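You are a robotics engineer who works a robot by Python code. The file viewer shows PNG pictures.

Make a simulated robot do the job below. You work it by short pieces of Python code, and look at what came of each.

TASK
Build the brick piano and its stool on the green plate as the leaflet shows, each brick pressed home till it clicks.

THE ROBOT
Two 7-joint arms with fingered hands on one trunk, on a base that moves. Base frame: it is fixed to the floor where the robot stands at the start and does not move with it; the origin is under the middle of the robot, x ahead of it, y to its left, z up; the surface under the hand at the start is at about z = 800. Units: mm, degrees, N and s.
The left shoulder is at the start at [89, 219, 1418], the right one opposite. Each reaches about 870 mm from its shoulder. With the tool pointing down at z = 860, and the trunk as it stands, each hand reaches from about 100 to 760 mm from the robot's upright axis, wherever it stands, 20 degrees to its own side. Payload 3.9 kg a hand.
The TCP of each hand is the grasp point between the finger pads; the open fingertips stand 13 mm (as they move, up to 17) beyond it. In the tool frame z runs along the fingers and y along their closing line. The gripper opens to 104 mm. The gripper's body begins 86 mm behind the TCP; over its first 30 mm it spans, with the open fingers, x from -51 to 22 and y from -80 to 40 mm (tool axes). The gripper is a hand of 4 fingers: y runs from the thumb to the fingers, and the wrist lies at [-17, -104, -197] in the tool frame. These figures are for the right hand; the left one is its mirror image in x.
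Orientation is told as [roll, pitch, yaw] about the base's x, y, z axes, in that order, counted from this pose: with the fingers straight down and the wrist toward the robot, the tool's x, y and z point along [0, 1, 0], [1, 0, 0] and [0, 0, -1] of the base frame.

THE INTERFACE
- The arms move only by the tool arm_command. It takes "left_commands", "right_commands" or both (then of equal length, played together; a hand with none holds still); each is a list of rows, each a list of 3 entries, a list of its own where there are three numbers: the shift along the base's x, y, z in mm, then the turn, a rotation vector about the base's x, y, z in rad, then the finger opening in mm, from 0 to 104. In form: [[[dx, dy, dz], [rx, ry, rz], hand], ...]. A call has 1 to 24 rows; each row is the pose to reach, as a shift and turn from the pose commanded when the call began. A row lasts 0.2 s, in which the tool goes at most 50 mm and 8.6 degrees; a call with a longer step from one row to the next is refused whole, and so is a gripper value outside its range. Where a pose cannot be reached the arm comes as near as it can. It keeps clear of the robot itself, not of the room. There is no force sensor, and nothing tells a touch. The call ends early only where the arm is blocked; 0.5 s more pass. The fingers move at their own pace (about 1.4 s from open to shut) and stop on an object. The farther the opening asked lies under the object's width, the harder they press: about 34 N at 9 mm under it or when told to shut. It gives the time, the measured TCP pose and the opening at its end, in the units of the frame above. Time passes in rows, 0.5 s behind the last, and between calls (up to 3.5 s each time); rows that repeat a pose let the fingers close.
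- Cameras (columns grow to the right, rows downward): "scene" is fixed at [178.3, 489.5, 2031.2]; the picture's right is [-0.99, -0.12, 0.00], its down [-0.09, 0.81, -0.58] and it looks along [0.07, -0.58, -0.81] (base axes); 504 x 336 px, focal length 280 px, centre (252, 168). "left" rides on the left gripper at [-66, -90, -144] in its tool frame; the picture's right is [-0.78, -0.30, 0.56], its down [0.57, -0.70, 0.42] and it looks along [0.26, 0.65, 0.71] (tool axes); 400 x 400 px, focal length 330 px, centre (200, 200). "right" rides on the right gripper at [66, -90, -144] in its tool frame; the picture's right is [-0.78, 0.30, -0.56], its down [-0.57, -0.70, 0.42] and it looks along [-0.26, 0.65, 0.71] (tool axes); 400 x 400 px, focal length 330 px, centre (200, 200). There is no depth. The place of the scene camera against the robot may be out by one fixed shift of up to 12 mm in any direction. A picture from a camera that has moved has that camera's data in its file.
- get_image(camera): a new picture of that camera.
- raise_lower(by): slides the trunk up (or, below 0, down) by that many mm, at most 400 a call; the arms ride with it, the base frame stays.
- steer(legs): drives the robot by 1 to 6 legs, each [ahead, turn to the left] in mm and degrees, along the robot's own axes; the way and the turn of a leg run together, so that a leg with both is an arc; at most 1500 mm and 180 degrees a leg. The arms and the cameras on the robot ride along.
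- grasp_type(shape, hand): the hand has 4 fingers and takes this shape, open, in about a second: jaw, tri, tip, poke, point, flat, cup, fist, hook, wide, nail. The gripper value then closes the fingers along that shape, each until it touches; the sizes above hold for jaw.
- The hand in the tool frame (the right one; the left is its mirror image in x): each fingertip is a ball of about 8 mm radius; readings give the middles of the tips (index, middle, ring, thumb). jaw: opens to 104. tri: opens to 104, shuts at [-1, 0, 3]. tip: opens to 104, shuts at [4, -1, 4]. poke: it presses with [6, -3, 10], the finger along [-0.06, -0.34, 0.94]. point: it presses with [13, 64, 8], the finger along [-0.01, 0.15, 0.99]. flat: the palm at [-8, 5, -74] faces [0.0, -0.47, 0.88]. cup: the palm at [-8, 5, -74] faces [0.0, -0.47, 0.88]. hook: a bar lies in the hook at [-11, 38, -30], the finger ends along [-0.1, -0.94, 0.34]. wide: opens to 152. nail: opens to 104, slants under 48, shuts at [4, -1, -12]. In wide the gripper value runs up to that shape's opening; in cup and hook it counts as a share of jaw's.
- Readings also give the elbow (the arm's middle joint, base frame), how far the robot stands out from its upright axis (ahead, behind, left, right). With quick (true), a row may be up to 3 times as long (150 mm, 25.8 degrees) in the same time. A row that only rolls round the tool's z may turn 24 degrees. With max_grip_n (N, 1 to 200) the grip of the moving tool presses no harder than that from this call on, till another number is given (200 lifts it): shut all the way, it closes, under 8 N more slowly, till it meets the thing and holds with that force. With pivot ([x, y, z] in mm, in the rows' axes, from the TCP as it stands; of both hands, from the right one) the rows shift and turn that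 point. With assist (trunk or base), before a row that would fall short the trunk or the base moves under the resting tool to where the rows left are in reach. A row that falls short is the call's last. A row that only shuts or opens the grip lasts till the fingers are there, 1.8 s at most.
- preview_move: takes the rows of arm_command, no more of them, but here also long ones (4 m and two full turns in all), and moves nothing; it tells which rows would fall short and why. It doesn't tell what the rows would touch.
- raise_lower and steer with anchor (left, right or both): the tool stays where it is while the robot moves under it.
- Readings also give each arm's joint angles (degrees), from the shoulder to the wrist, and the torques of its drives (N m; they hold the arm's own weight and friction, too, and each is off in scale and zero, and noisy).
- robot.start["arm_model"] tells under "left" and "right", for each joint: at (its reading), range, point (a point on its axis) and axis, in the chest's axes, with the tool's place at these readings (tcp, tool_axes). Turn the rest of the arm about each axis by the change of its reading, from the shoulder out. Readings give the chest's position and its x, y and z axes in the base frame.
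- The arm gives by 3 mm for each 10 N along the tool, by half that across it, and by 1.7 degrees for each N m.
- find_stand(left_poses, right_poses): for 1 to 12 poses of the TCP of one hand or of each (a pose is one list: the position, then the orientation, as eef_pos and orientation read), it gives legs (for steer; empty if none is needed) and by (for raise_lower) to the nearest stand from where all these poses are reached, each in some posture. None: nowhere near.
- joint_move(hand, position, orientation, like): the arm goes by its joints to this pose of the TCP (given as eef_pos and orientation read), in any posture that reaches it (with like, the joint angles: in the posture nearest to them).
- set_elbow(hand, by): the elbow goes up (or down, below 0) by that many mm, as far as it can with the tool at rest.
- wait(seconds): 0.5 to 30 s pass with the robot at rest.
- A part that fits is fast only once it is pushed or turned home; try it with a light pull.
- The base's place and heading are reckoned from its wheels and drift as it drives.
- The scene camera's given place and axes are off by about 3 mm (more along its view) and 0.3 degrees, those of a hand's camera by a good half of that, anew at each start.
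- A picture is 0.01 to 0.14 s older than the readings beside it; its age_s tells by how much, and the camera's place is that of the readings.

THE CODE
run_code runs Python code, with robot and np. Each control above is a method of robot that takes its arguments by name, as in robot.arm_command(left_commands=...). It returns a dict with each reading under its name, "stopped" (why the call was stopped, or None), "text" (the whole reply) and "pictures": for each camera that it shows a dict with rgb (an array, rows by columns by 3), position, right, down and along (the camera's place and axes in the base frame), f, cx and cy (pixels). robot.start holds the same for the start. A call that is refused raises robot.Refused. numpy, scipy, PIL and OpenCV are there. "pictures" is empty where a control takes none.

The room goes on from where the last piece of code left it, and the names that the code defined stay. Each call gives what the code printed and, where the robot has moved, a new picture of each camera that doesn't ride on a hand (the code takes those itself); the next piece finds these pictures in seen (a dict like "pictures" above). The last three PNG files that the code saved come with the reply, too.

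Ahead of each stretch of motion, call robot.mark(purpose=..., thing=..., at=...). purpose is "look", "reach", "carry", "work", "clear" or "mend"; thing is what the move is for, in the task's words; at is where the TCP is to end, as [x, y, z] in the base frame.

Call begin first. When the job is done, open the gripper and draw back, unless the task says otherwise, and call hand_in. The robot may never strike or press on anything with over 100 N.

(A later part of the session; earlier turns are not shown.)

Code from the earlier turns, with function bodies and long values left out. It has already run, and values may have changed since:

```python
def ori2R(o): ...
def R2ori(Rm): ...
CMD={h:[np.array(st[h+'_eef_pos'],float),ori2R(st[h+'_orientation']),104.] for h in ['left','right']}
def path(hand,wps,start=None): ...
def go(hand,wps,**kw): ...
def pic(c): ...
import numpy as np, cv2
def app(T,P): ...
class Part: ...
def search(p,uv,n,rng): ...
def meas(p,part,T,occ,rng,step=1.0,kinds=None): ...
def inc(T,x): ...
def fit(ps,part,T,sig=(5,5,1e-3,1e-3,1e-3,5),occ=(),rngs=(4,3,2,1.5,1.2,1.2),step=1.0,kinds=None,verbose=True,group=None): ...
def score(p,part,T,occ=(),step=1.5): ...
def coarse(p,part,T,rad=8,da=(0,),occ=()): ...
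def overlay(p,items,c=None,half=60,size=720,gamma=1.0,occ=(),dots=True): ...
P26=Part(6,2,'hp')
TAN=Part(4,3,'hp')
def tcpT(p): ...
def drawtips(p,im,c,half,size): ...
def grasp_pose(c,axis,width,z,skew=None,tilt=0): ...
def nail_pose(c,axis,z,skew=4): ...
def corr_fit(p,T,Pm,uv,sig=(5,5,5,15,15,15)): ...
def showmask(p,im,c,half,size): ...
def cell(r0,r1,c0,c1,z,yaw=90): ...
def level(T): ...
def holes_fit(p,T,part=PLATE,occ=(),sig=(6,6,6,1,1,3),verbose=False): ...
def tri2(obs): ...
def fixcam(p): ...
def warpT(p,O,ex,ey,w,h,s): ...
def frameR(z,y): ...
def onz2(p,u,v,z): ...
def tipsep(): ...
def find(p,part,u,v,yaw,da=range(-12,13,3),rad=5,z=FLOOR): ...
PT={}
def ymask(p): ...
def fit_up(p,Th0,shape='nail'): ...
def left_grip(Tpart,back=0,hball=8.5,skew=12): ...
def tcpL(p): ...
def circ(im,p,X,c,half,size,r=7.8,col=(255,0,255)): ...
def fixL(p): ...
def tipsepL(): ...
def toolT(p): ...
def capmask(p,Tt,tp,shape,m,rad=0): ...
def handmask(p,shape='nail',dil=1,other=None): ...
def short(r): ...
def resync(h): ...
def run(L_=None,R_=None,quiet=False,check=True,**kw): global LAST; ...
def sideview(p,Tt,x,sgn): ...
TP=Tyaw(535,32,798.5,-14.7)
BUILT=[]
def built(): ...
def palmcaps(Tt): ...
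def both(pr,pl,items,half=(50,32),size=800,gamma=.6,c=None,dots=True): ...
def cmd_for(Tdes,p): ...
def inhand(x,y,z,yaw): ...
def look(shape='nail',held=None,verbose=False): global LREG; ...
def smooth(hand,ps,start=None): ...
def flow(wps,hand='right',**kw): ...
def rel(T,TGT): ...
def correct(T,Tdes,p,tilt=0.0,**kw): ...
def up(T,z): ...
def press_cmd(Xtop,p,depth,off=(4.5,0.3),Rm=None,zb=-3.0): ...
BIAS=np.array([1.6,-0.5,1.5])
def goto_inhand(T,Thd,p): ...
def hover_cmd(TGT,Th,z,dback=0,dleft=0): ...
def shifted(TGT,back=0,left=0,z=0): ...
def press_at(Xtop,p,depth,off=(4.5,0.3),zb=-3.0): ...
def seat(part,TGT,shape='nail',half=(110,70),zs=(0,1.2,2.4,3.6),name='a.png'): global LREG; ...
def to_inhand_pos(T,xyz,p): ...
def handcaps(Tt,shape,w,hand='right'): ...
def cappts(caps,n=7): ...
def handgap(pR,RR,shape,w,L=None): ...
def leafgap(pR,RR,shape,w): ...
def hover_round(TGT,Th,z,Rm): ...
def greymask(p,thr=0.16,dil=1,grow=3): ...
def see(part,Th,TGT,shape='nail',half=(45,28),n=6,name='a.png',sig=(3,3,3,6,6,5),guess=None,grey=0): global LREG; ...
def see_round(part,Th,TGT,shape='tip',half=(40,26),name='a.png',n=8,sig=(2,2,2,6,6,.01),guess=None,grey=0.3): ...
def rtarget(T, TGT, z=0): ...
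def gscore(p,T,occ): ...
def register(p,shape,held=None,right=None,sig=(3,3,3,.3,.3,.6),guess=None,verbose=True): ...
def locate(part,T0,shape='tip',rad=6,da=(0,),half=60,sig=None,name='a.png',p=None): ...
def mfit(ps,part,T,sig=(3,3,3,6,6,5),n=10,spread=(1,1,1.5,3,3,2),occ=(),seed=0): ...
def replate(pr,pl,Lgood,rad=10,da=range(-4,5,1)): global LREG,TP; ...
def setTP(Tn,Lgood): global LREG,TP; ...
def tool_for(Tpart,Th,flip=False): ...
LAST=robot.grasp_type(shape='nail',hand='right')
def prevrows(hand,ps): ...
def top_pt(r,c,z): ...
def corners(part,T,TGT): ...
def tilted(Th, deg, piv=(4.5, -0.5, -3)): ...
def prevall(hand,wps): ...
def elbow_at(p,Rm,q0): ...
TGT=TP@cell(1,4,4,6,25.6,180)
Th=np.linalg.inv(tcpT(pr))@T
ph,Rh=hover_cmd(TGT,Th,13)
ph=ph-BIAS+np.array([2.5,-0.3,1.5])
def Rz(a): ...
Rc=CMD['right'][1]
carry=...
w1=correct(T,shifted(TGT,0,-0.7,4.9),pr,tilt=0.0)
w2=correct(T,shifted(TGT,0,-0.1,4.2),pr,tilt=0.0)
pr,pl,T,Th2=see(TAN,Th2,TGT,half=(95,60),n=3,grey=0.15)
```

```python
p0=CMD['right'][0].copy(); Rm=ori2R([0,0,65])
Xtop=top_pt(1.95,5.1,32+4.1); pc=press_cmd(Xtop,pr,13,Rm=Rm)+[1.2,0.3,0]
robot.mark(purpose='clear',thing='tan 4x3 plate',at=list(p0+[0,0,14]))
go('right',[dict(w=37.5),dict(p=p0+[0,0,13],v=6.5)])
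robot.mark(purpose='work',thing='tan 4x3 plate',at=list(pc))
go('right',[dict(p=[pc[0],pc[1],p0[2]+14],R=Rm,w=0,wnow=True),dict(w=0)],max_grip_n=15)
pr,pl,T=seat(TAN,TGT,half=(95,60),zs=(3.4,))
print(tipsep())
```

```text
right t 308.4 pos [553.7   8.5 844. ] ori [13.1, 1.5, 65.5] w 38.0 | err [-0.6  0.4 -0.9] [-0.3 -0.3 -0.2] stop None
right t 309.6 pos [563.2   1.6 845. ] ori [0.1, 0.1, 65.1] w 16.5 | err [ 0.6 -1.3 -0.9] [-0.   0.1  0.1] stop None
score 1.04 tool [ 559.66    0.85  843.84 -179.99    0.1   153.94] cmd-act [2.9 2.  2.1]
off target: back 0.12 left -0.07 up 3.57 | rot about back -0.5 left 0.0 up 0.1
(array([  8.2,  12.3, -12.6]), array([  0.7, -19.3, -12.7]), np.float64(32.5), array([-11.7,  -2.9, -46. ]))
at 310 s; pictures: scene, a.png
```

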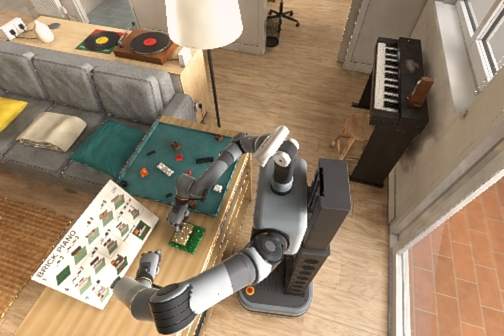

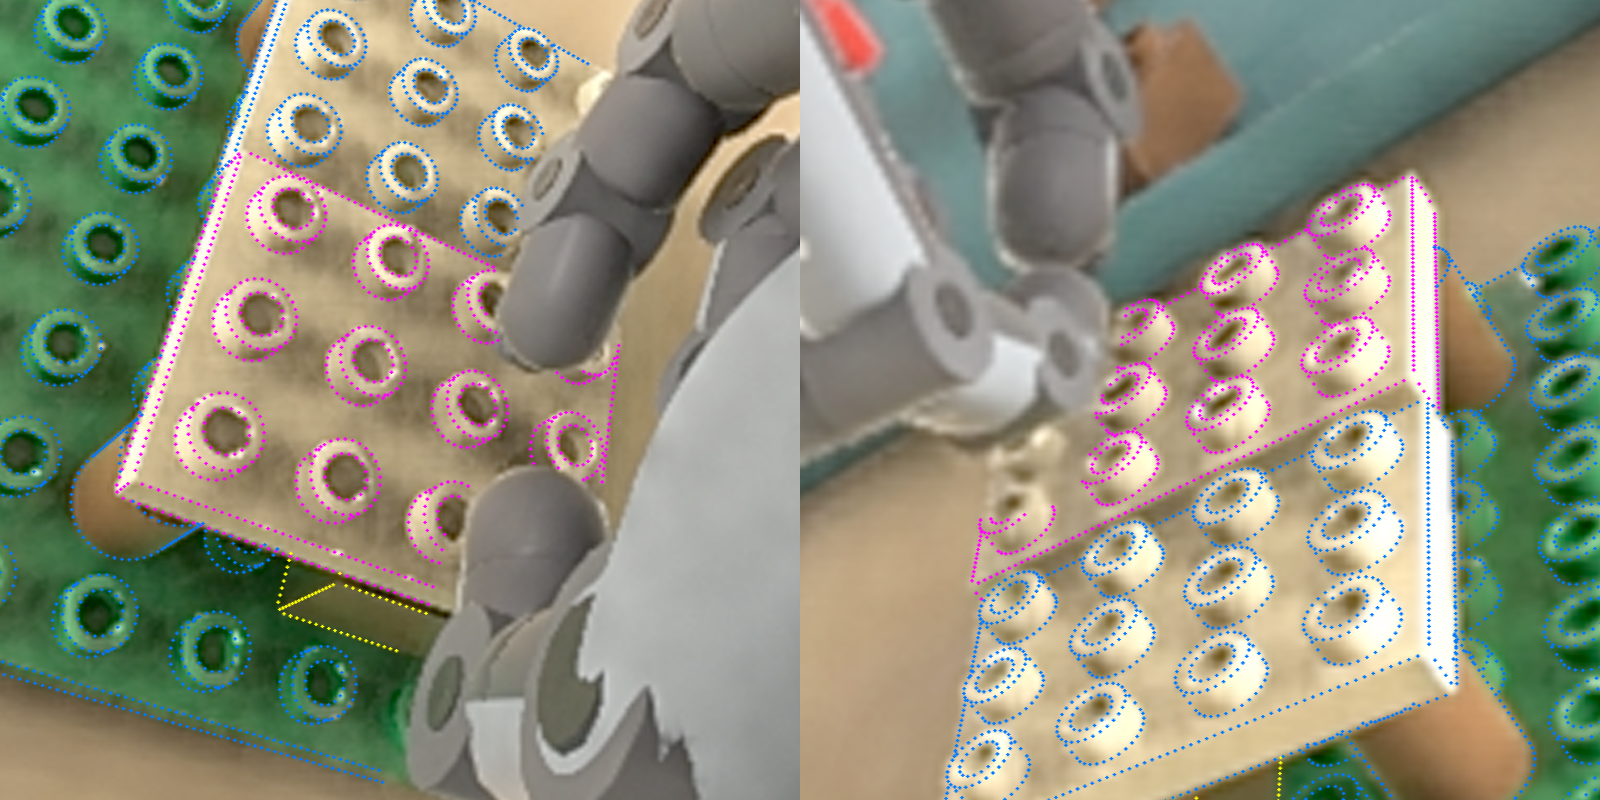

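```python
pc=press_at(Xtop,pr,13)
go('right',[dict(w=0),dict(p=pc+[0,0,17]),dict(p=pc,v=5)])
pr,pl,T=seat(TAN,TGT,half=(95,60))
def corners(part,T,TGT):
    lx,ly=part.nx*8,part.ny*8; C=np.array([[lx,ly,0],[lx,-ly,0],[-lx,ly,0],[-lx,-ly,0]],float)
    return [(app(np.linalg.inv(TP)@TGT,c)[:2].round().tolist(),round(float(app(T,c)[2]-TGT[2,3]),2)) for c in C]
print(tipsep(),corners(TAN,T,TGT))
```

```text
right t 313.4 pos [563.1   5.1 830.7] ori [-0.3, -0.5, 65.0] w 0.0 | err [ 0.4  0.  10. ] [ 0.3 -0.5 -0. ] stop None
score 0.99 tool [559.56   5.04 830.09 179.55   0.36 153.94] cmd-act [ 3.1  0.  -9.4]
off target: back 0.16 left -0.06 up 0.71 | rot about back -2.1 left -1.8 up 0.1
(array([  6.9,   0.5, -13.9]), array([ -1.3,  -6.1, -15.6]), np.float64(10.7), array([-10.5,  -2.4, -57.5])) [([-16.0, -48.0], 0.57), ([-16.0, -0.0], -1.17), ([48.0, -48.0], 2.58), ([48.0, -0.0], 0.84)]
at 314 s; pictures: scene, a.png
```

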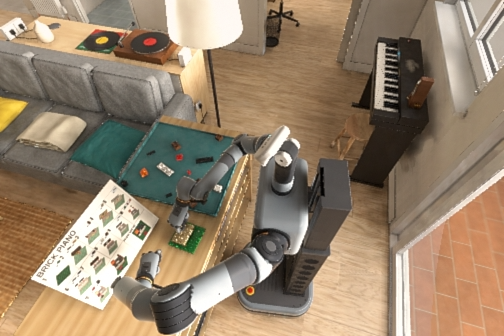

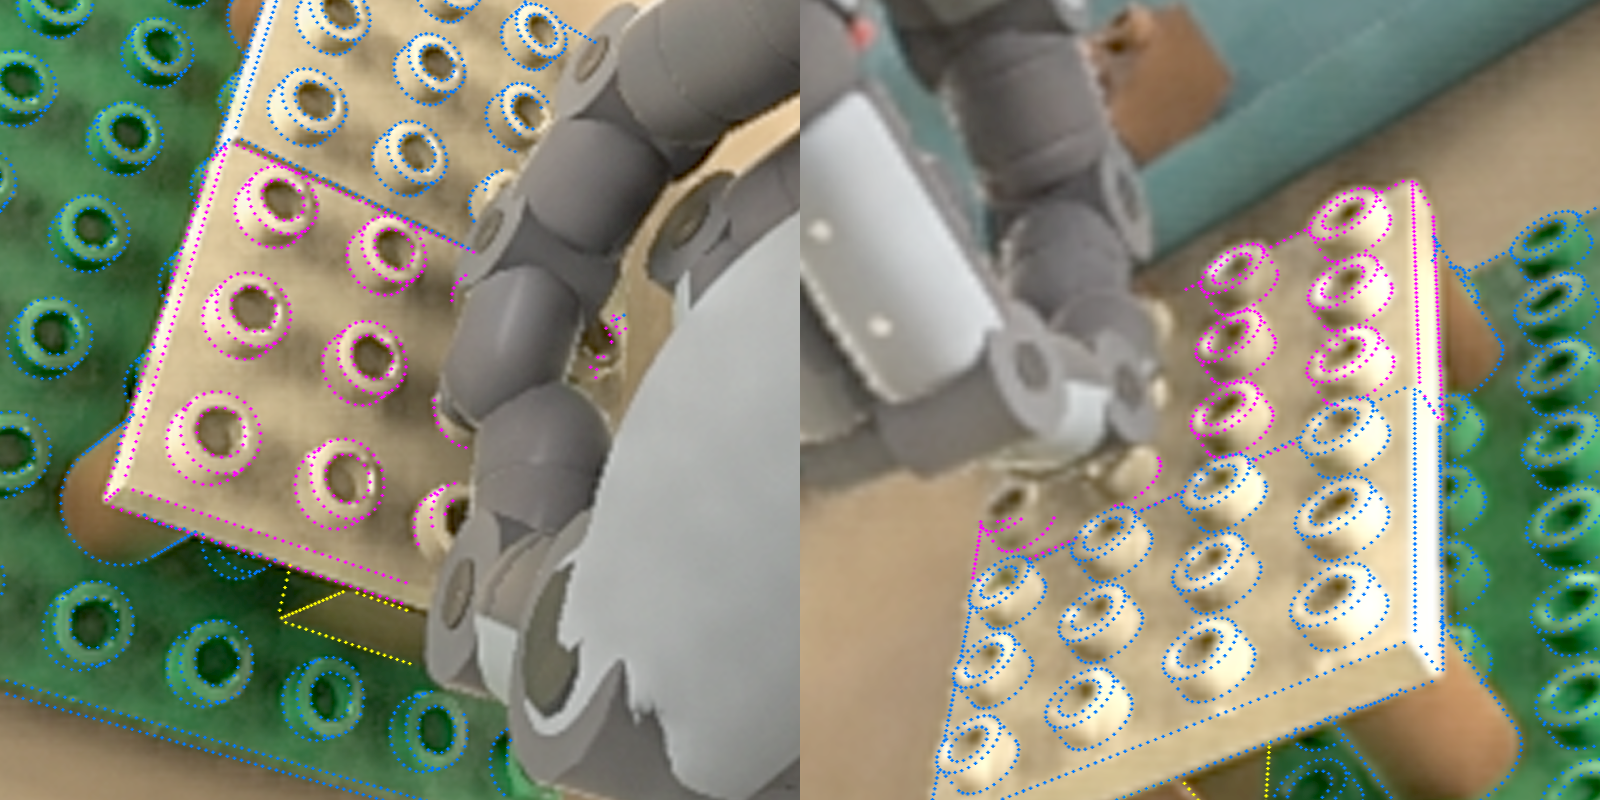

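```python
p0=CMD['right'][0].copy()
print(app(np.linalg.inv(TP)@tcpT(pr),[3.0,-2.8,-5]),top_pt(1.95,5.1,0)-TP[:3,3])
Xtop=top_pt(1.45,5.55,32+4.1)
pc=press_cmd(Xtop,pr,13,off=(3.6,-2.0))-BIAS+[3.1,0,1.2]
robot.mark(purpose='work',thing='tan 4x3 plate',at=list(pc))
go('right',[dict(p=p0+[0,0,18],v=18),dict(p=[pc[0],pc[1],p0[2]+19]),dict(p=pc,v=5)])
pr,pl,T=seat(TAN,TGT,half=(95,60))
print(tipsep(),corners(TAN,T,TGT))
```

```text
[ 24.91760542 -27.06983133  36.55108246] [ 17.54621186 -31.02467485   0.        ]
right t 315.3 pos [569.   -4.4 829.2] ori [-0.5, -0.4, 65.0] w 0.0 | err [ 0.  -1.   9.4] [ 0.2 -0.6 -0. ] stop None
score 1.01 tool [566.47  -5.06 828.32 179.74   0.47 153.93] cmd-act [ 2.5  1.6 -8.5]
off target: back 0.06 left -0.03 up 0.59 | rot about back 1.2 left 0.6 up 0.2
(array([  6.9,   0.5, -13.9]), array([ -1.3,  -6.1, -15.6]), np.float64(10.7), array([-10.5,  -2.4, -57.5])) [([-16.0, -48.0], 0.45), ([-16.0, -0.0], 1.43), ([48.0, -48.0], -0.24), ([48.0, -0.0], 0.74)]
at 315 s; pictures: scene, a.png
```

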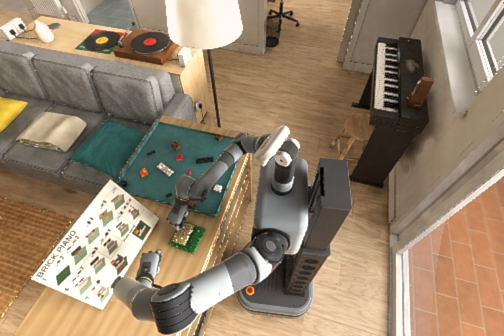

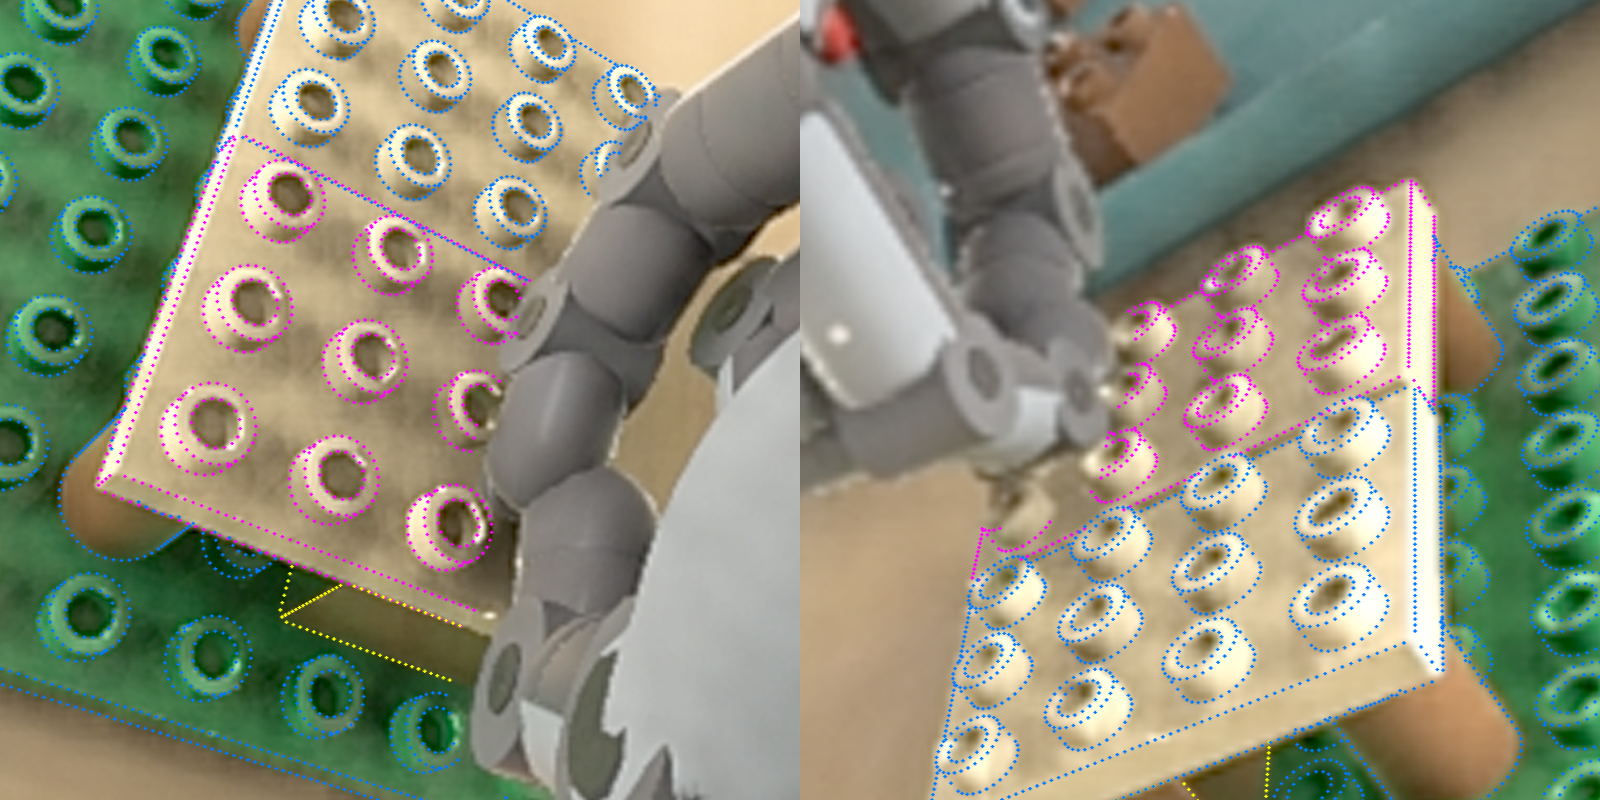

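```python
p0=CMD['right'][0].copy()
Xtop=top_pt(1.85,5.0,32+4.1)
pc=press_cmd(Xtop,pr,19,off=(4.5,-1.2))-BIAS+[2.8,0.3,1.2]
robot.mark(purpose='work',thing='tan 4x3 plate',at=list(pc))
go('right',[dict(p=p0+[0,0,17],v=18),dict(p=[pc[0],pc[1],p0[2]+18]),dict(p=pc,v=5)])
pr,pl,T=seat(TAN,TGT,half=(95,60))
print(tipsep(),corners(TAN,T,TGT))
```

```text
right t 317.5 pos [565.    8.  829.8] ori [-0.4, -0.8, 65.1] w 0.0 | err [-0.2  2.1 16. ] [ 0.6 -0.7  0.1] stop None
score 0.97 tool [562.6    6.56 827.89 179.12   0.29 154.06] cmd-act [  2.6  -0.7 -14.1]
off target: back 0.14 left -0.11 up -0.08 | rot about back -0.6 left 0.6 up 0.1
(array([  7.2,   0.8, -15.1]), array([ -1.4,  -5.8, -15.5]), np.float64(10.8), array([-10.5,  -2.4, -57.5])) [([-16.0, -48.0], 0.49), ([-16.0, -0.0], -0.02), ([48.0, -48.0], -0.13), ([48.0, -0.0], -0.65)]
at 318 s; pictures: scene, a.png
```

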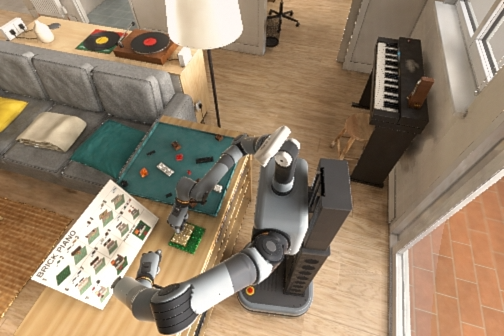

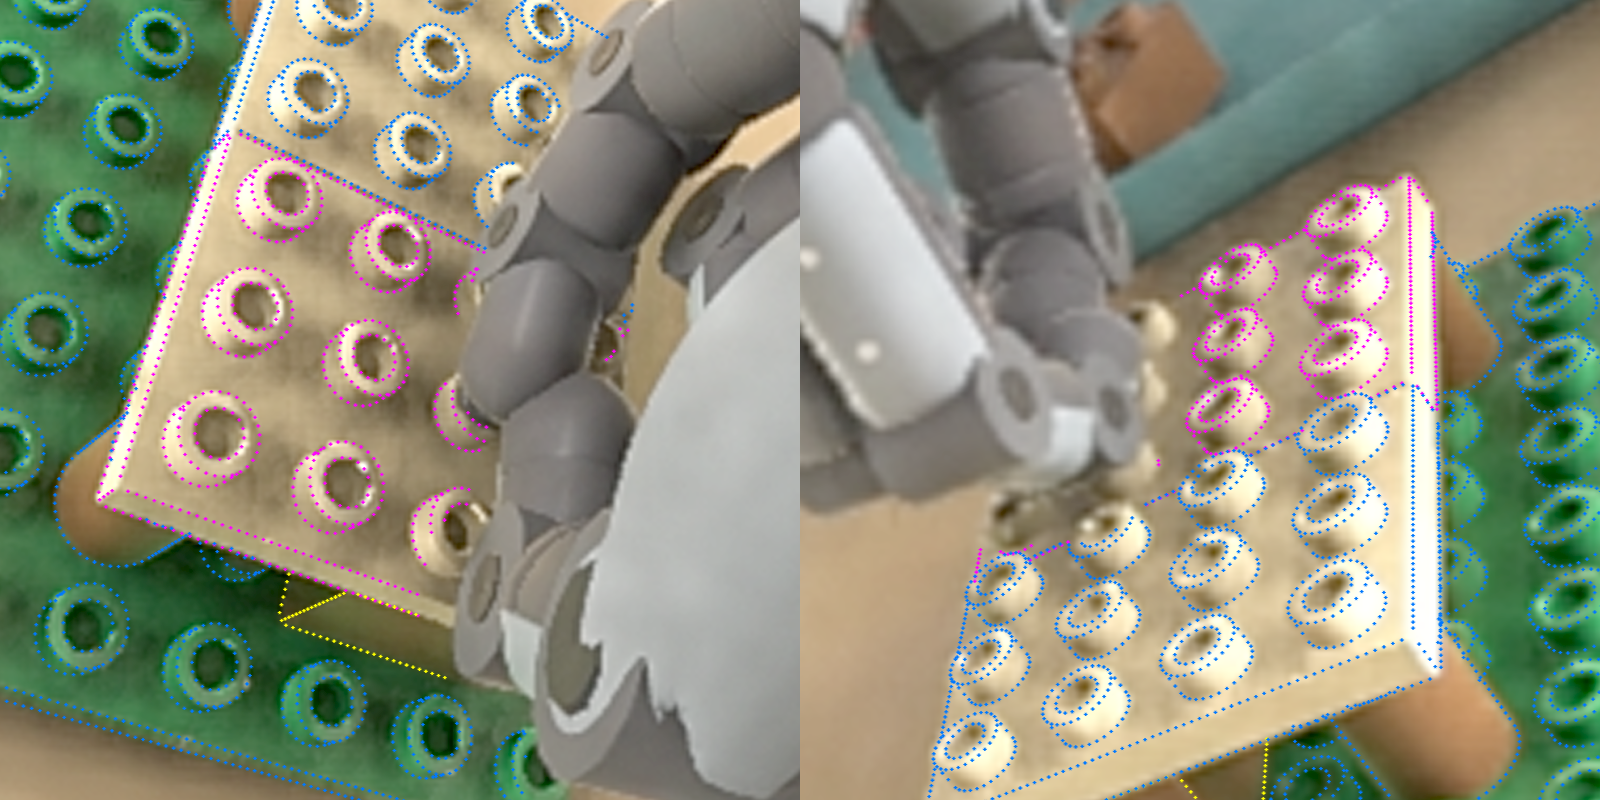

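```python
p0=CMD['right'][0].copy()
robot.mark(purpose='clear',thing='tan 4x3 plate',at=list(p0+[6,-14,58]))
go('right',[dict(p=p0+[0,0,26],v=26),dict(p=p0+[6,-14,58],w=25)])
pr,pl,T=seat(TAN,TGT,half=(95,60),zs=(0,1))
print(corners(TAN,T,TGT))
T1=TP@BUILT[-1][1]; Tq=fit([pr,pl],TAN,T1,sig=(.5,.5,3,3,3,.7),rngs=(2,1.5,1.2),occ=[(TAN,TGT)],verbose=False); rel(Tq,T1); print(corners(TAN,Tq,T1))
THW=inhand(4.3,-0.6,4.0,-15)
for fl in (0,1):
    pg,Rg=tool_for(PT['w26'][1],THW,fl); print(pg.round(1),R2ori(Rg).round(1))
    pg,Rg=tool_for(TP@cell(3,4,1,6,32,90),THW,fl); print('  place',pg.round(1),R2ori(Rg).round(1),handgap(pg,Rg,'nail',20))
```

```text
right t 318.7 pos [570.9  -7.7 873. ] ori [-0.1, 0.0, 65.1] w 22.9 | err [-0.3  0.4  1.2] [-0.  -0.1  0.1] stop None
score 1.01 tool [ 568.13   -8.99  871.29 -179.94    0.12  153.98] cmd-act [3.  0.9 0.5]
off target: back 0.06 left -0.19 up 0.10 | rot about back -0.4 left 0.2 up 0.0
[([-16.0, -48.0], 0.36), ([-16.0, -0.0], 0.02), ([48.0, -48.0], 0.18), ([48.0, -0.0], -0.16)]
off target: back 0.09 left -0.02 up 0.09 | rot about back -0.2 left -0.4 up 0.0
[([48.0, 48.0], 0.23), ([48.0, -0.0], 0.39), ([-16.0, 48.0], -0.22), ([-16.0, -0.0], -0.06)]
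[ 749.  -312.1  810. ] [   0.     0.  -136.7]
  place [536.7  32.3 834.5] [ -0.    0.  -29.6] (np.float64(89.8), array([487., 137., 990.]), array([606., 172., 959.]))
[ 755.8 -317.5  810. ] [-0.  -0.  43.3]
  place [539.9  40.3 834.5] [  0.    0.  150.4] (np.float64(70.7), array([550.,  63., 930.]), array([610., 149., 927.]))
at 319 s; pictures: scene, a.png
```

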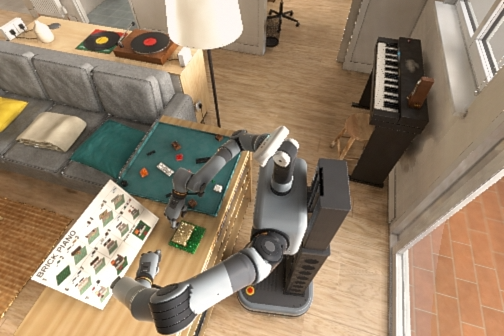

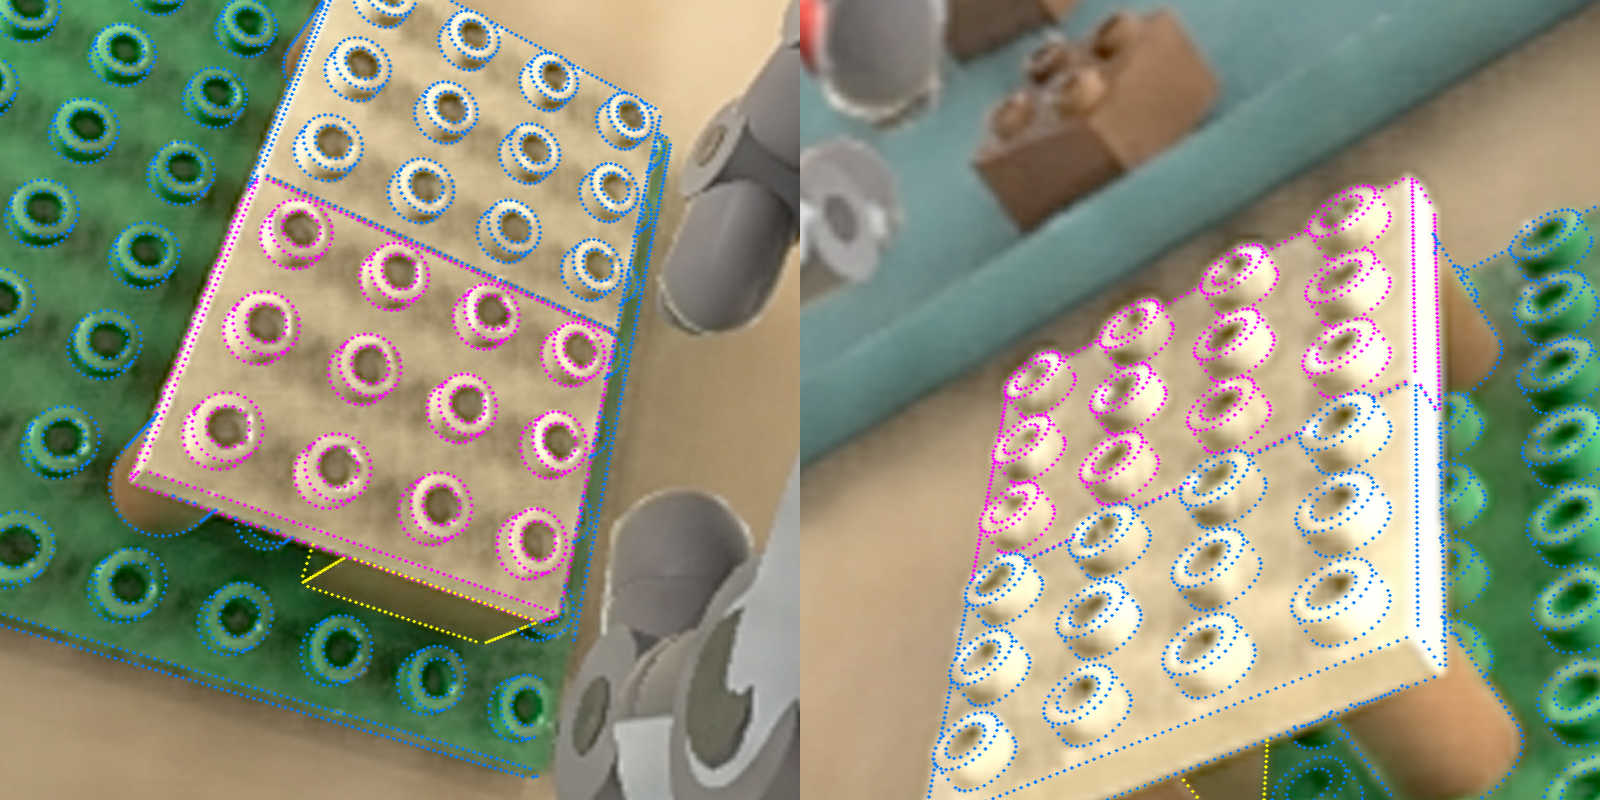

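```python
BUILT.append((TAN,cell(1,4,4,6,25.6,0)))
pg,Rg=tool_for(PT['w26'][1],THW,1); pp,Rp=tool_for(TP@cell(3,4,1,6,32,90),THW,0)
print(prevall('right',[dict(p=pg+[-30,50,55],R=Rg,w=25),dict(p=pg),dict(p=pg+[0,0,45]),dict(p=pp+[20,-50,30],R=Rp),dict(p=pp+[0,0,10]),dict(p=pp+[0,0,-5])]))
robot.mark(purpose='reach',thing='white 2x6 plate',at=list(pg))
flow([dict(p=pg+[-35,60,56],R=Rg,w=25),dict(p=pg+[0,0,26]+BIAS,v=38)])
pr,T=locate(P26,PT['w26'][1],shape='nail',da=range(-4,5,2),half=120)
```

```text
(26, 'every row is in reach')
right t 323.6 pos [ 758.6 -317.2  837.8] ori [-0.2, 0.2, 43.5] w 24.6 | err [1.2 0.8 0.3] [-0.3  0.   0.2] stop None
fit [ 748.94 -315.67  805.75    0.     -0.    -31.73] sd [0.2  0.09 0.41 0.01 0.01 0.14] n 831 inl 0.88
score 0.55 in hand [   8.2    -6.45   31.19 -179.72   -0.12  165.27] (array([  8.7,  19.6, -10.3]), array([  0.2, -20.5, -13.3]), np.float64(41.1), array([-10.7,  -3.9, -45.9]))
at 324 s; pictures: scene, a.png
```

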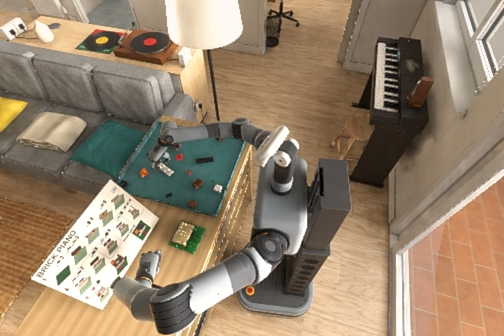

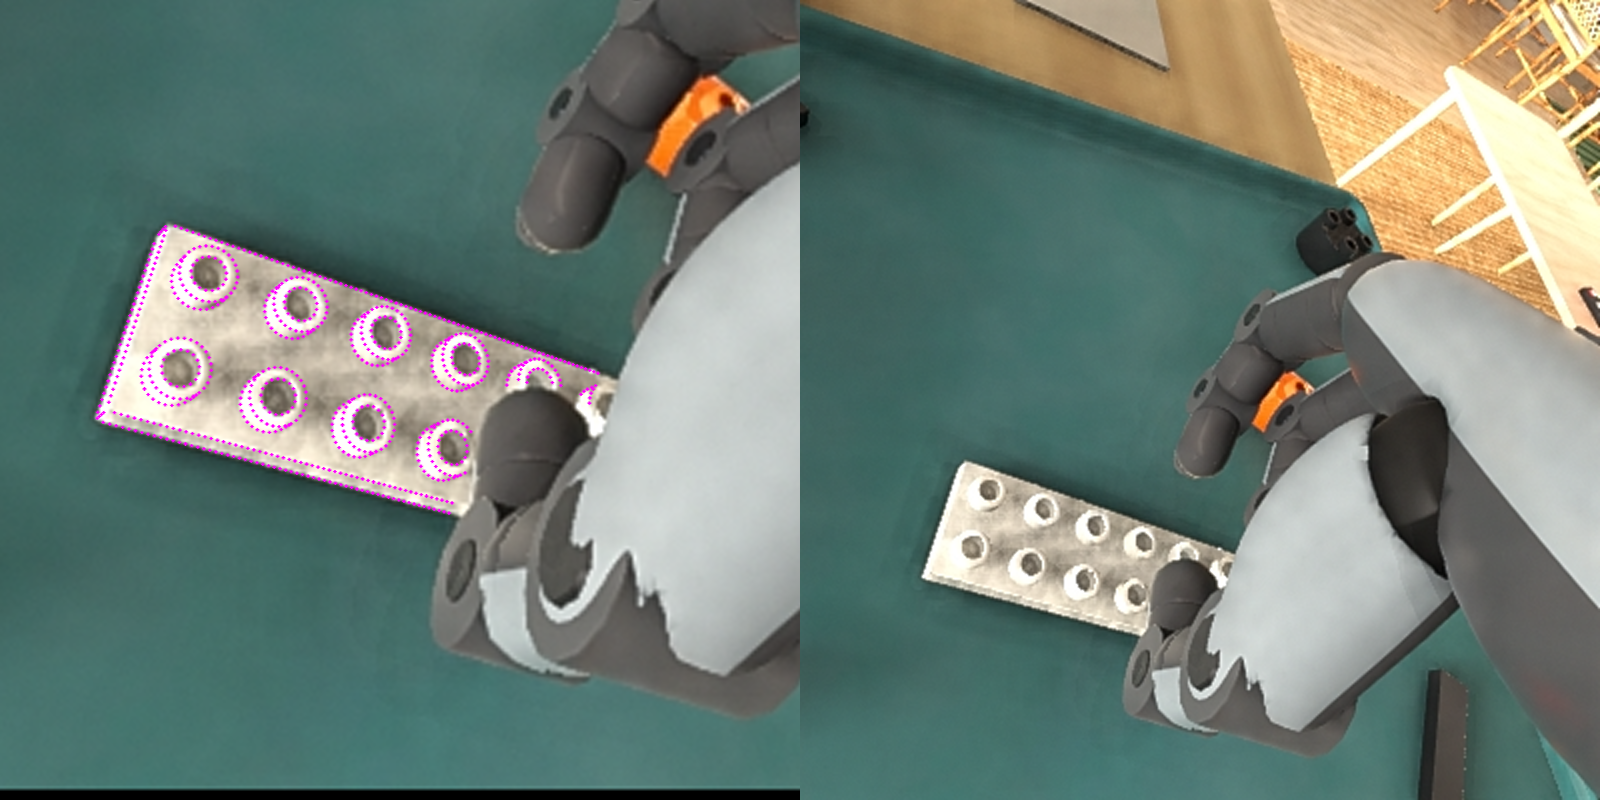

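```python
THW=inhand(4.3,-0.6,3.7,165)
def approach(part,T,Thd,pr,dz=4.5,shape='nail',half=100):
    pc,Rc=goto_inhand(T,Thd,pr)
    go('right',[dict(p=pc+[0,0,dz+8],R=Rc),dict(p=pc+[0,0,dz])])
    return locate(part,T,shape=shape,rad=3,da=(-1,0,1),half=half)
pr,T=approach(P26,T,THW,pr,half=115)
```

```text
right t 326.6 pos [ 750.4 -319.4  815.6] ori [0.1, -0.2, 42.9] w 24.6 | err [-0.   0.   1.1] [-0.1 -0.  -0.1] stop None
fit [ 748.75 -315.65  805.03    0.     -0.    -31.73] sd [0.24 0.11 0.4  0.01 0.01 0.18] n 718 inl 0.84
score 0.53 in hand [  3.15   0.95   8.32 179.88   0.14 164.69] (array([  8.7,  19.6, -10.3]), array([  0.2, -20.5, -13.3]), np.float64(41.1), array([-10.7,  -3.9, -45.9]))
at 327 s; pictures: scene, a.png
```

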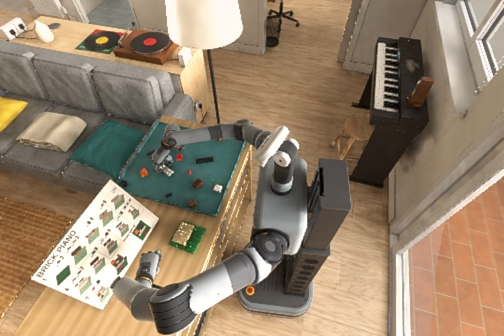

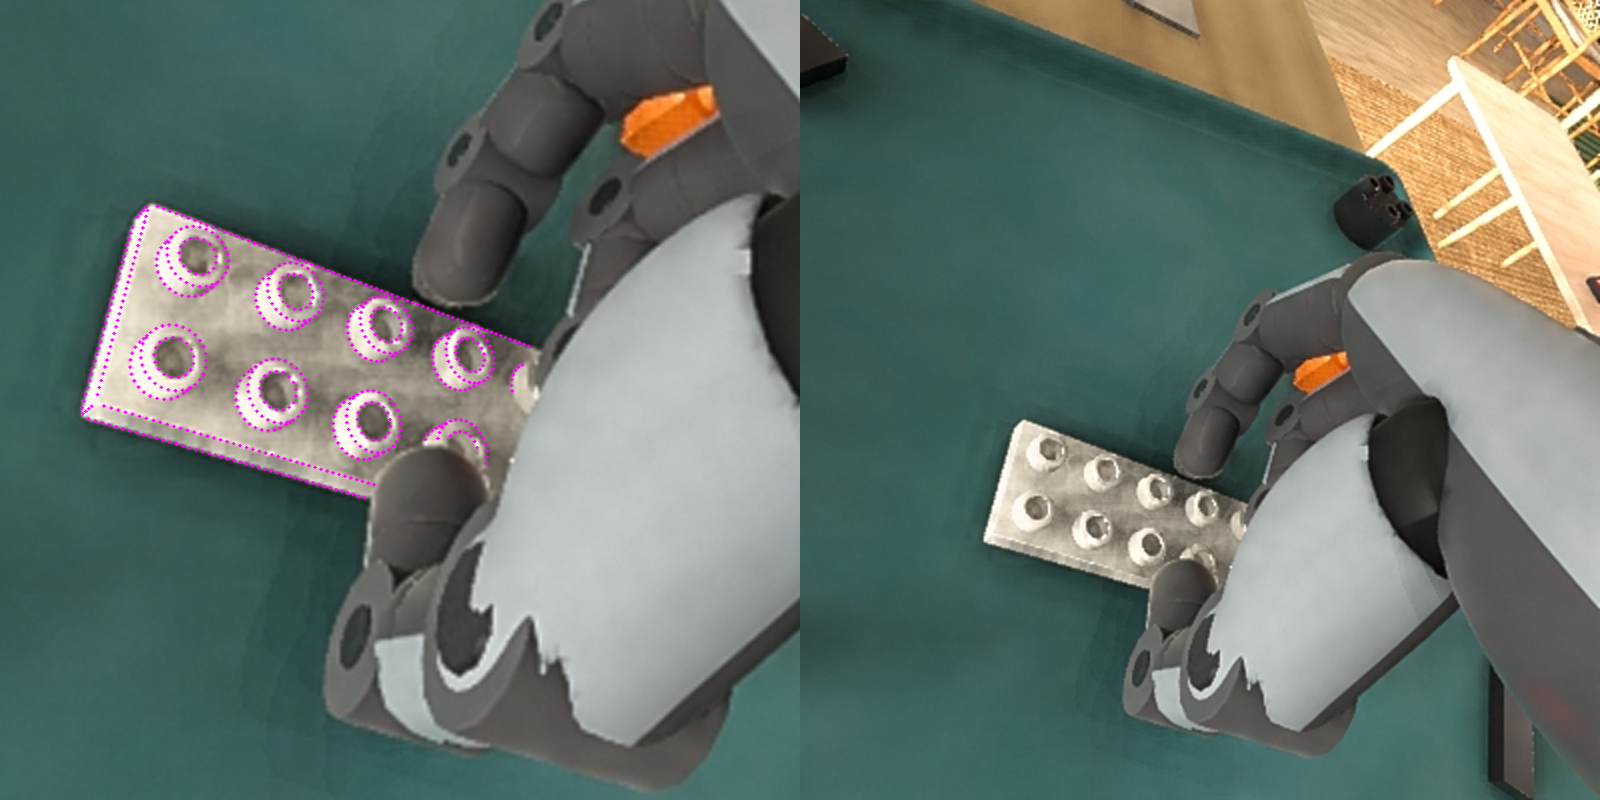

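```python
pc,Rc=goto_inhand(T,THW,pr)
go('right',[dict(p=pc+[0,0,2.5],w=21.5),dict(p=pc+[0,0,-0.2]),dict(w=0),dict(n=3)],max_grip_n=8)
pr,T=locate(P26,T,shape='nail',rad=3,da=(-4,-2,0,2,4),half=115,sig=(3,3,1.5,3,3,4))
```

```text
right t 331.3 pos [ 751.5 -319.1  809.7] ori [0.1, 0.0, 43.0] w 14.4 | err [-0.8  0.1 -0. ] [-0.2  0.1 -0. ] stop None
fit [ 748.99 -318.79  805.65    0.69    0.22  -28.77] sd [0.3  0.19 0.48 0.62 0.59 0.28] n 640 inl 0.84
score 0.52 in hand [   3.24   -1.23    4.06 -179.4     0.03  161.64] (array([  7.6,  12.6, -11.1]), array([ -0.9, -17.9, -13. ]), np.float64(31.7), array([-10.9,  -2.9, -56. ]))
at 331 s; pictures: scene, a.png
```

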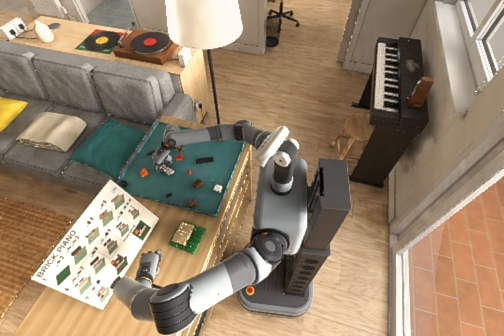

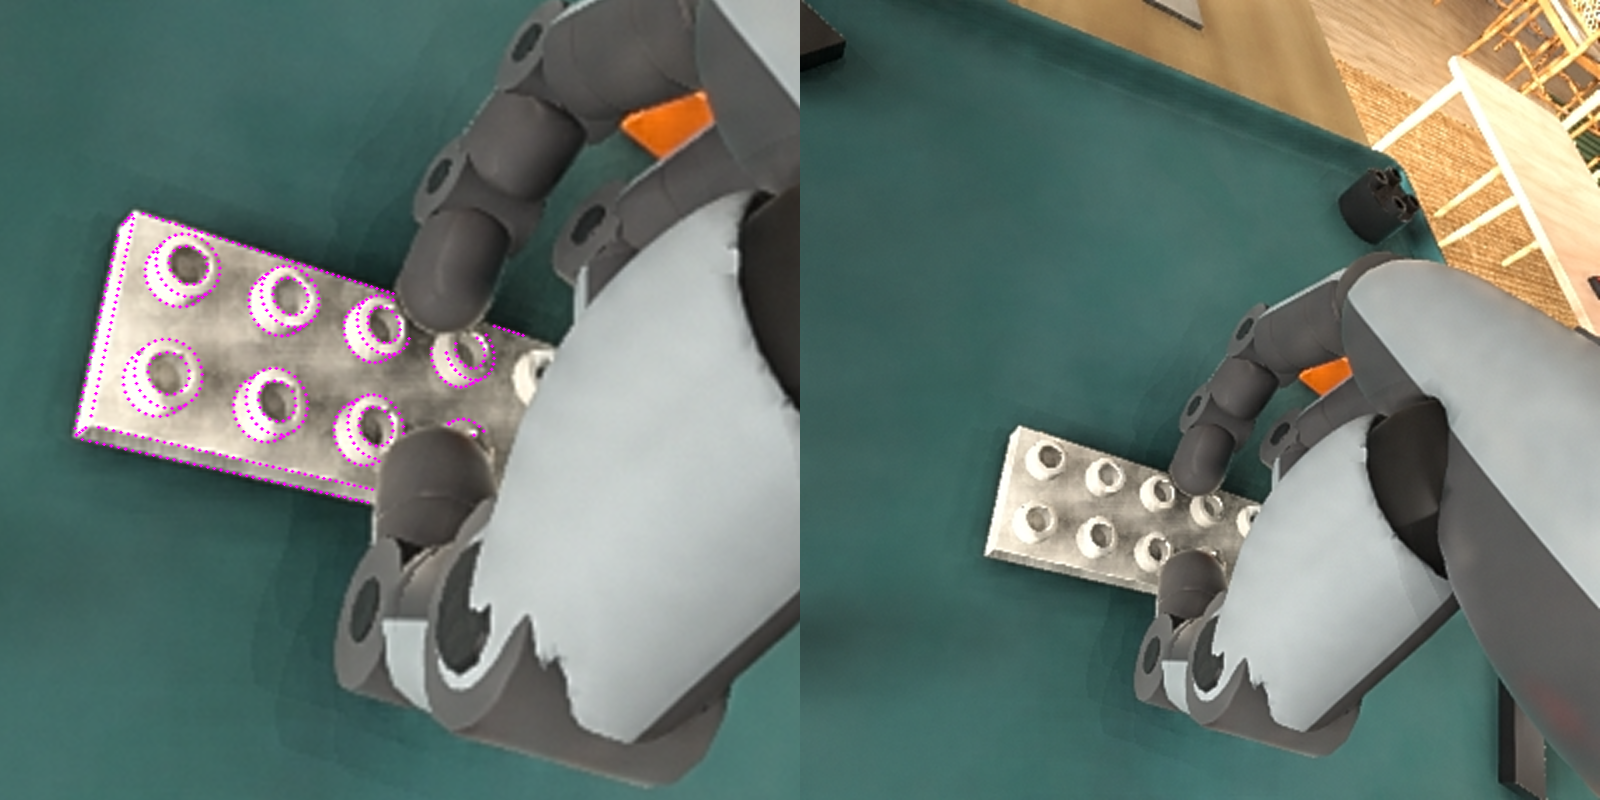

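```python
def lift_check(part,pr,T,dz=14,shape='nail',half=100):
    Th=np.linalg.inv(tcpT(pr))@T
    go('right',[dict(p=CMD['right'][0]+[0,0,dz],v=7)])
    pr=pic('right'); fixcam(pr)
    pr,T=locate(part,tcpT(pr)@Th,shape=shape,rad=3,da=(-2,0,2),half=half,sig=(3,3,3,4,4,4),p=pr)
    return pr,T,np.linalg.inv(tcpT(pr))@T
Th=np.linalg.inv(tcpT(pr))@T
TGT=TP@cell(3,4,1,6,32,270)
ph,Rh=hover_cmd(TGT,Th,11); print(ph,R2ori(Rh))
robot.mark(purpose='carry',thing='white 2x6 plate',at=list(ph-[0,0,8]))
pr,T,Th=lift_check(P26,pr,T,half=115)
ph,Rh=hover_cmd(TGT,Th,11); ph=ph-BIAS+np.array([2.5,-0.3,1.5]); p0=CMD['right'][0]
carry=[dict(p=p0+[-12,18,30],v=20),dict(p=ph+[25,-70,20],R=Rh,v=34),dict(p=ph+[0,0,9],v=30),dict(p=ph)]
print(R2ori(Rh),prevall('right',carry+[dict(p=ph+[0,0,-25])]),handgap(ph,Rh,'nail',32),min(leafgap(p,R_,'nail',32) for p,R_,w in path('right',carry)))
```

```text
[539.21279949  32.39672614 847.05948132] [ -0.1621363    0.58213431 -32.95768345]
right t 332.4 pos [ 752.1 -321.4  822.7] ori [0.1, 0.0, 43.0] w 14.2 | err [-0.2 -2.2 -1. ] [-0.2  0.1 -0. ] stop None
fit [ 749.23 -318.81  817.56    1.1     0.24  -29.14] sd [0.31 0.19 0.48 0.64 0.59 0.28] n 639 inl 0.85
score 0.50 in hand [   3.44   -1.53    3.86 -179.05   -0.07  162.01] (array([  7.6,  12.6, -11.1]), array([ -0.9, -17.9, -13. ]), np.float64(31.7), array([-11.3,  -3.1, -54.4]))
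[ -0.36068517   0.87952331 -32.58845526] (17, 'every row is in reach') (np.float64(82.6), array([ 498.,  139., 1003.]), array([606., 172., 959.])) 80.0
at 333 s; pictures: scene, a.png
```

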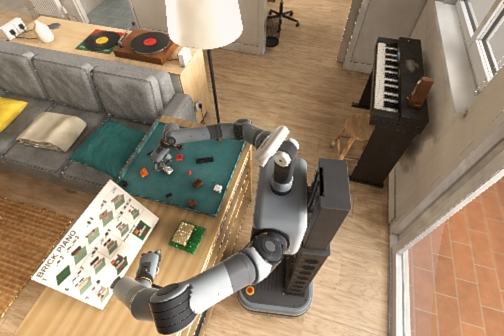

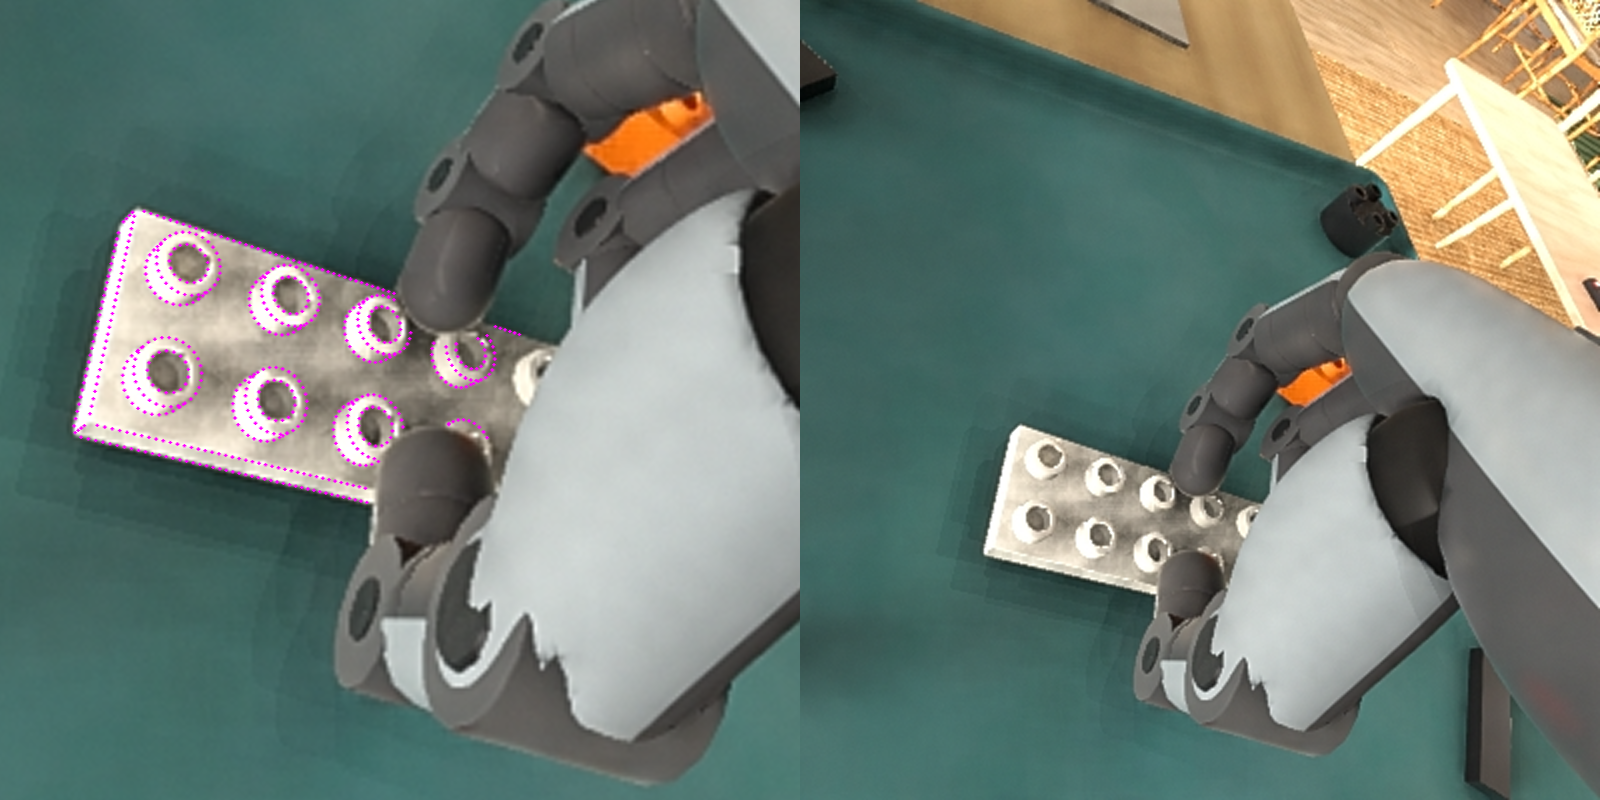

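```python
flow(carry)
print(tipsep(),LAST['right_joint angles'],LAST['right_elbow'])
pr,pl,T,Th2=see(P26,Th,TGT,half=(120,70),n=4)
```

```text
right t 339.2 pos [539.9  32.6 846.4] ori [-0.8, 1.0, -32.5] w 14.0 | err [-0.4  0.3 -0.5] [-0.3  0.3  0.1] stop None
(array([  7.6,  12.6, -11.1]), array([ -0.1, -17.4, -13.6]), np.float64(31.1), array([-11.1,  -2. , -57.7])) [17.6, -1.4, -55.7, 104.3, -24.8, -114.3, 81.6] [271.6, -186.7, 897.2]
score 0.83 fit [ 538.98   35.47  841.47   -0.65    0.74 -105.5 ] sd [0.11 0.13 0.15 0.2  0.47 0.17] n 1478 inl 0.66
in hand [   3.8    -2.01    3.7  -179.51   -1.2   162.07] cmd-act [1.6 1.1 1.7]
off target: back 0.87 left -0.64 up 10.97 | rot about back 0.7 left 0.6 up -0.9
at 341 s; pictures: scene, a.png
```

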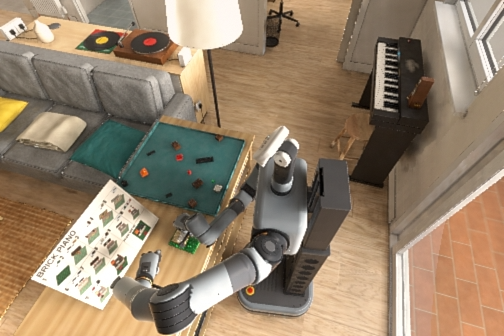

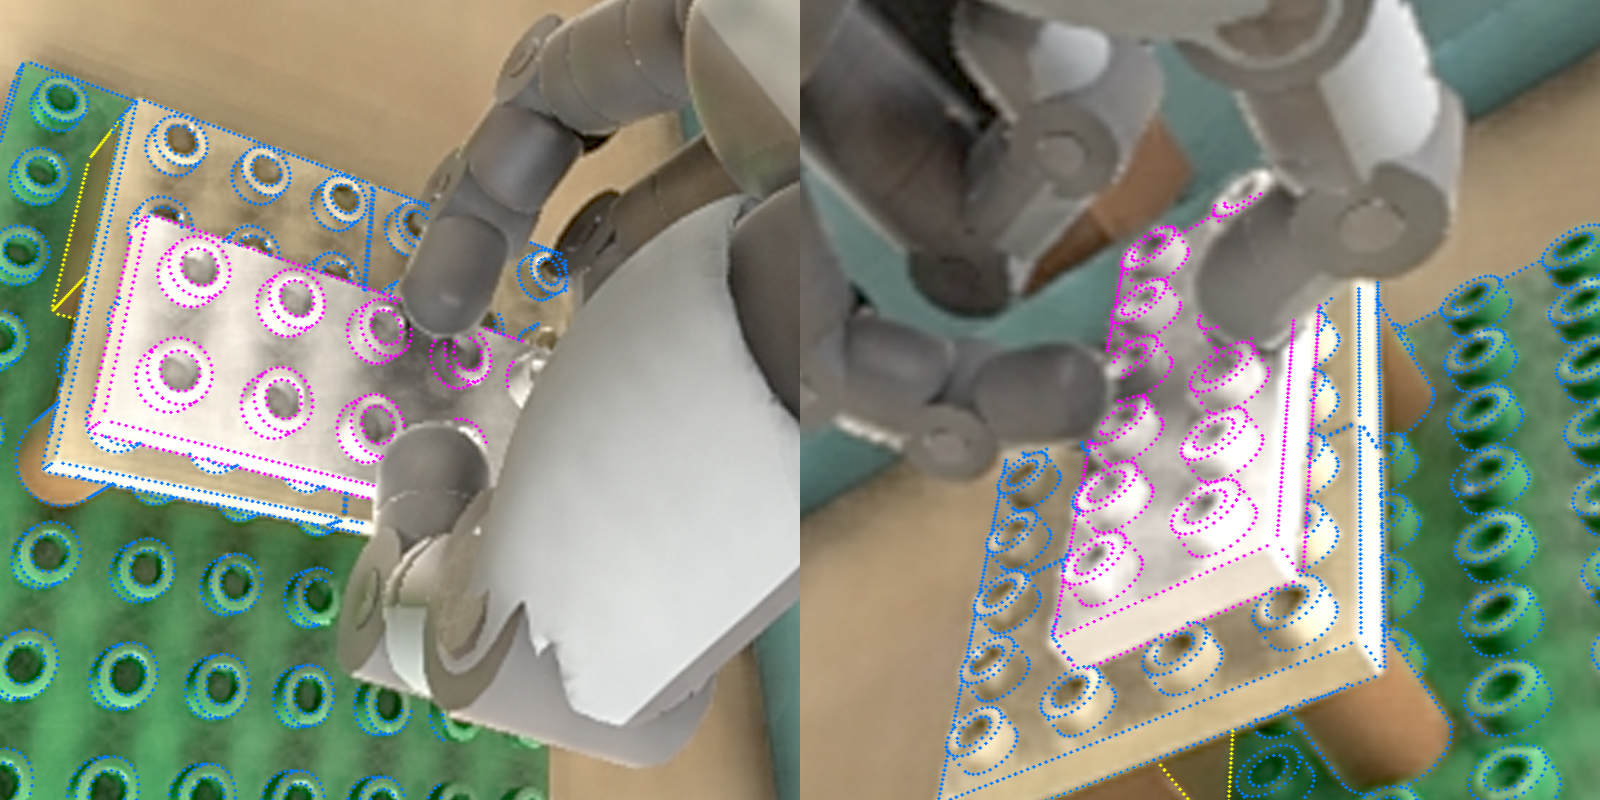

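```python
go('right',[correct(T,up(TGT,5.2),pr,tilt=0.7,v=3)])
print(LAST['right_joint angles'])
pr,pl,T,Th2=see(P26,Th2,TGT,half=(120,70),n=3)
```

```text
right t 344.2 pos [539.6  31.8 840.9] ori [-0.8, 0.4, -31.7] w 14.1 | err [-0.1 -1.3 -0.2] [-0.   0.1 -0. ] stop None
[17.4, -0.9, -56.4, 104.0, -25.0, -113.3, 81.6]
score 0.91 fit [ 539.67   36.15  836.49   -0.55    0.37 -105.33] sd [0.11 0.13 0.15 0.2  0.46 0.17] n 1479 inl 0.73
in hand [   3.69   -1.66    4.11 -179.81   -1.11  162.66] cmd-act [0.5 1.  0.5]
off target: back 1.36 left 0.20 up 5.99 | rot about back 0.4 left 0.6 up -0.7
at 346 s; pictures: scene, a.png
```

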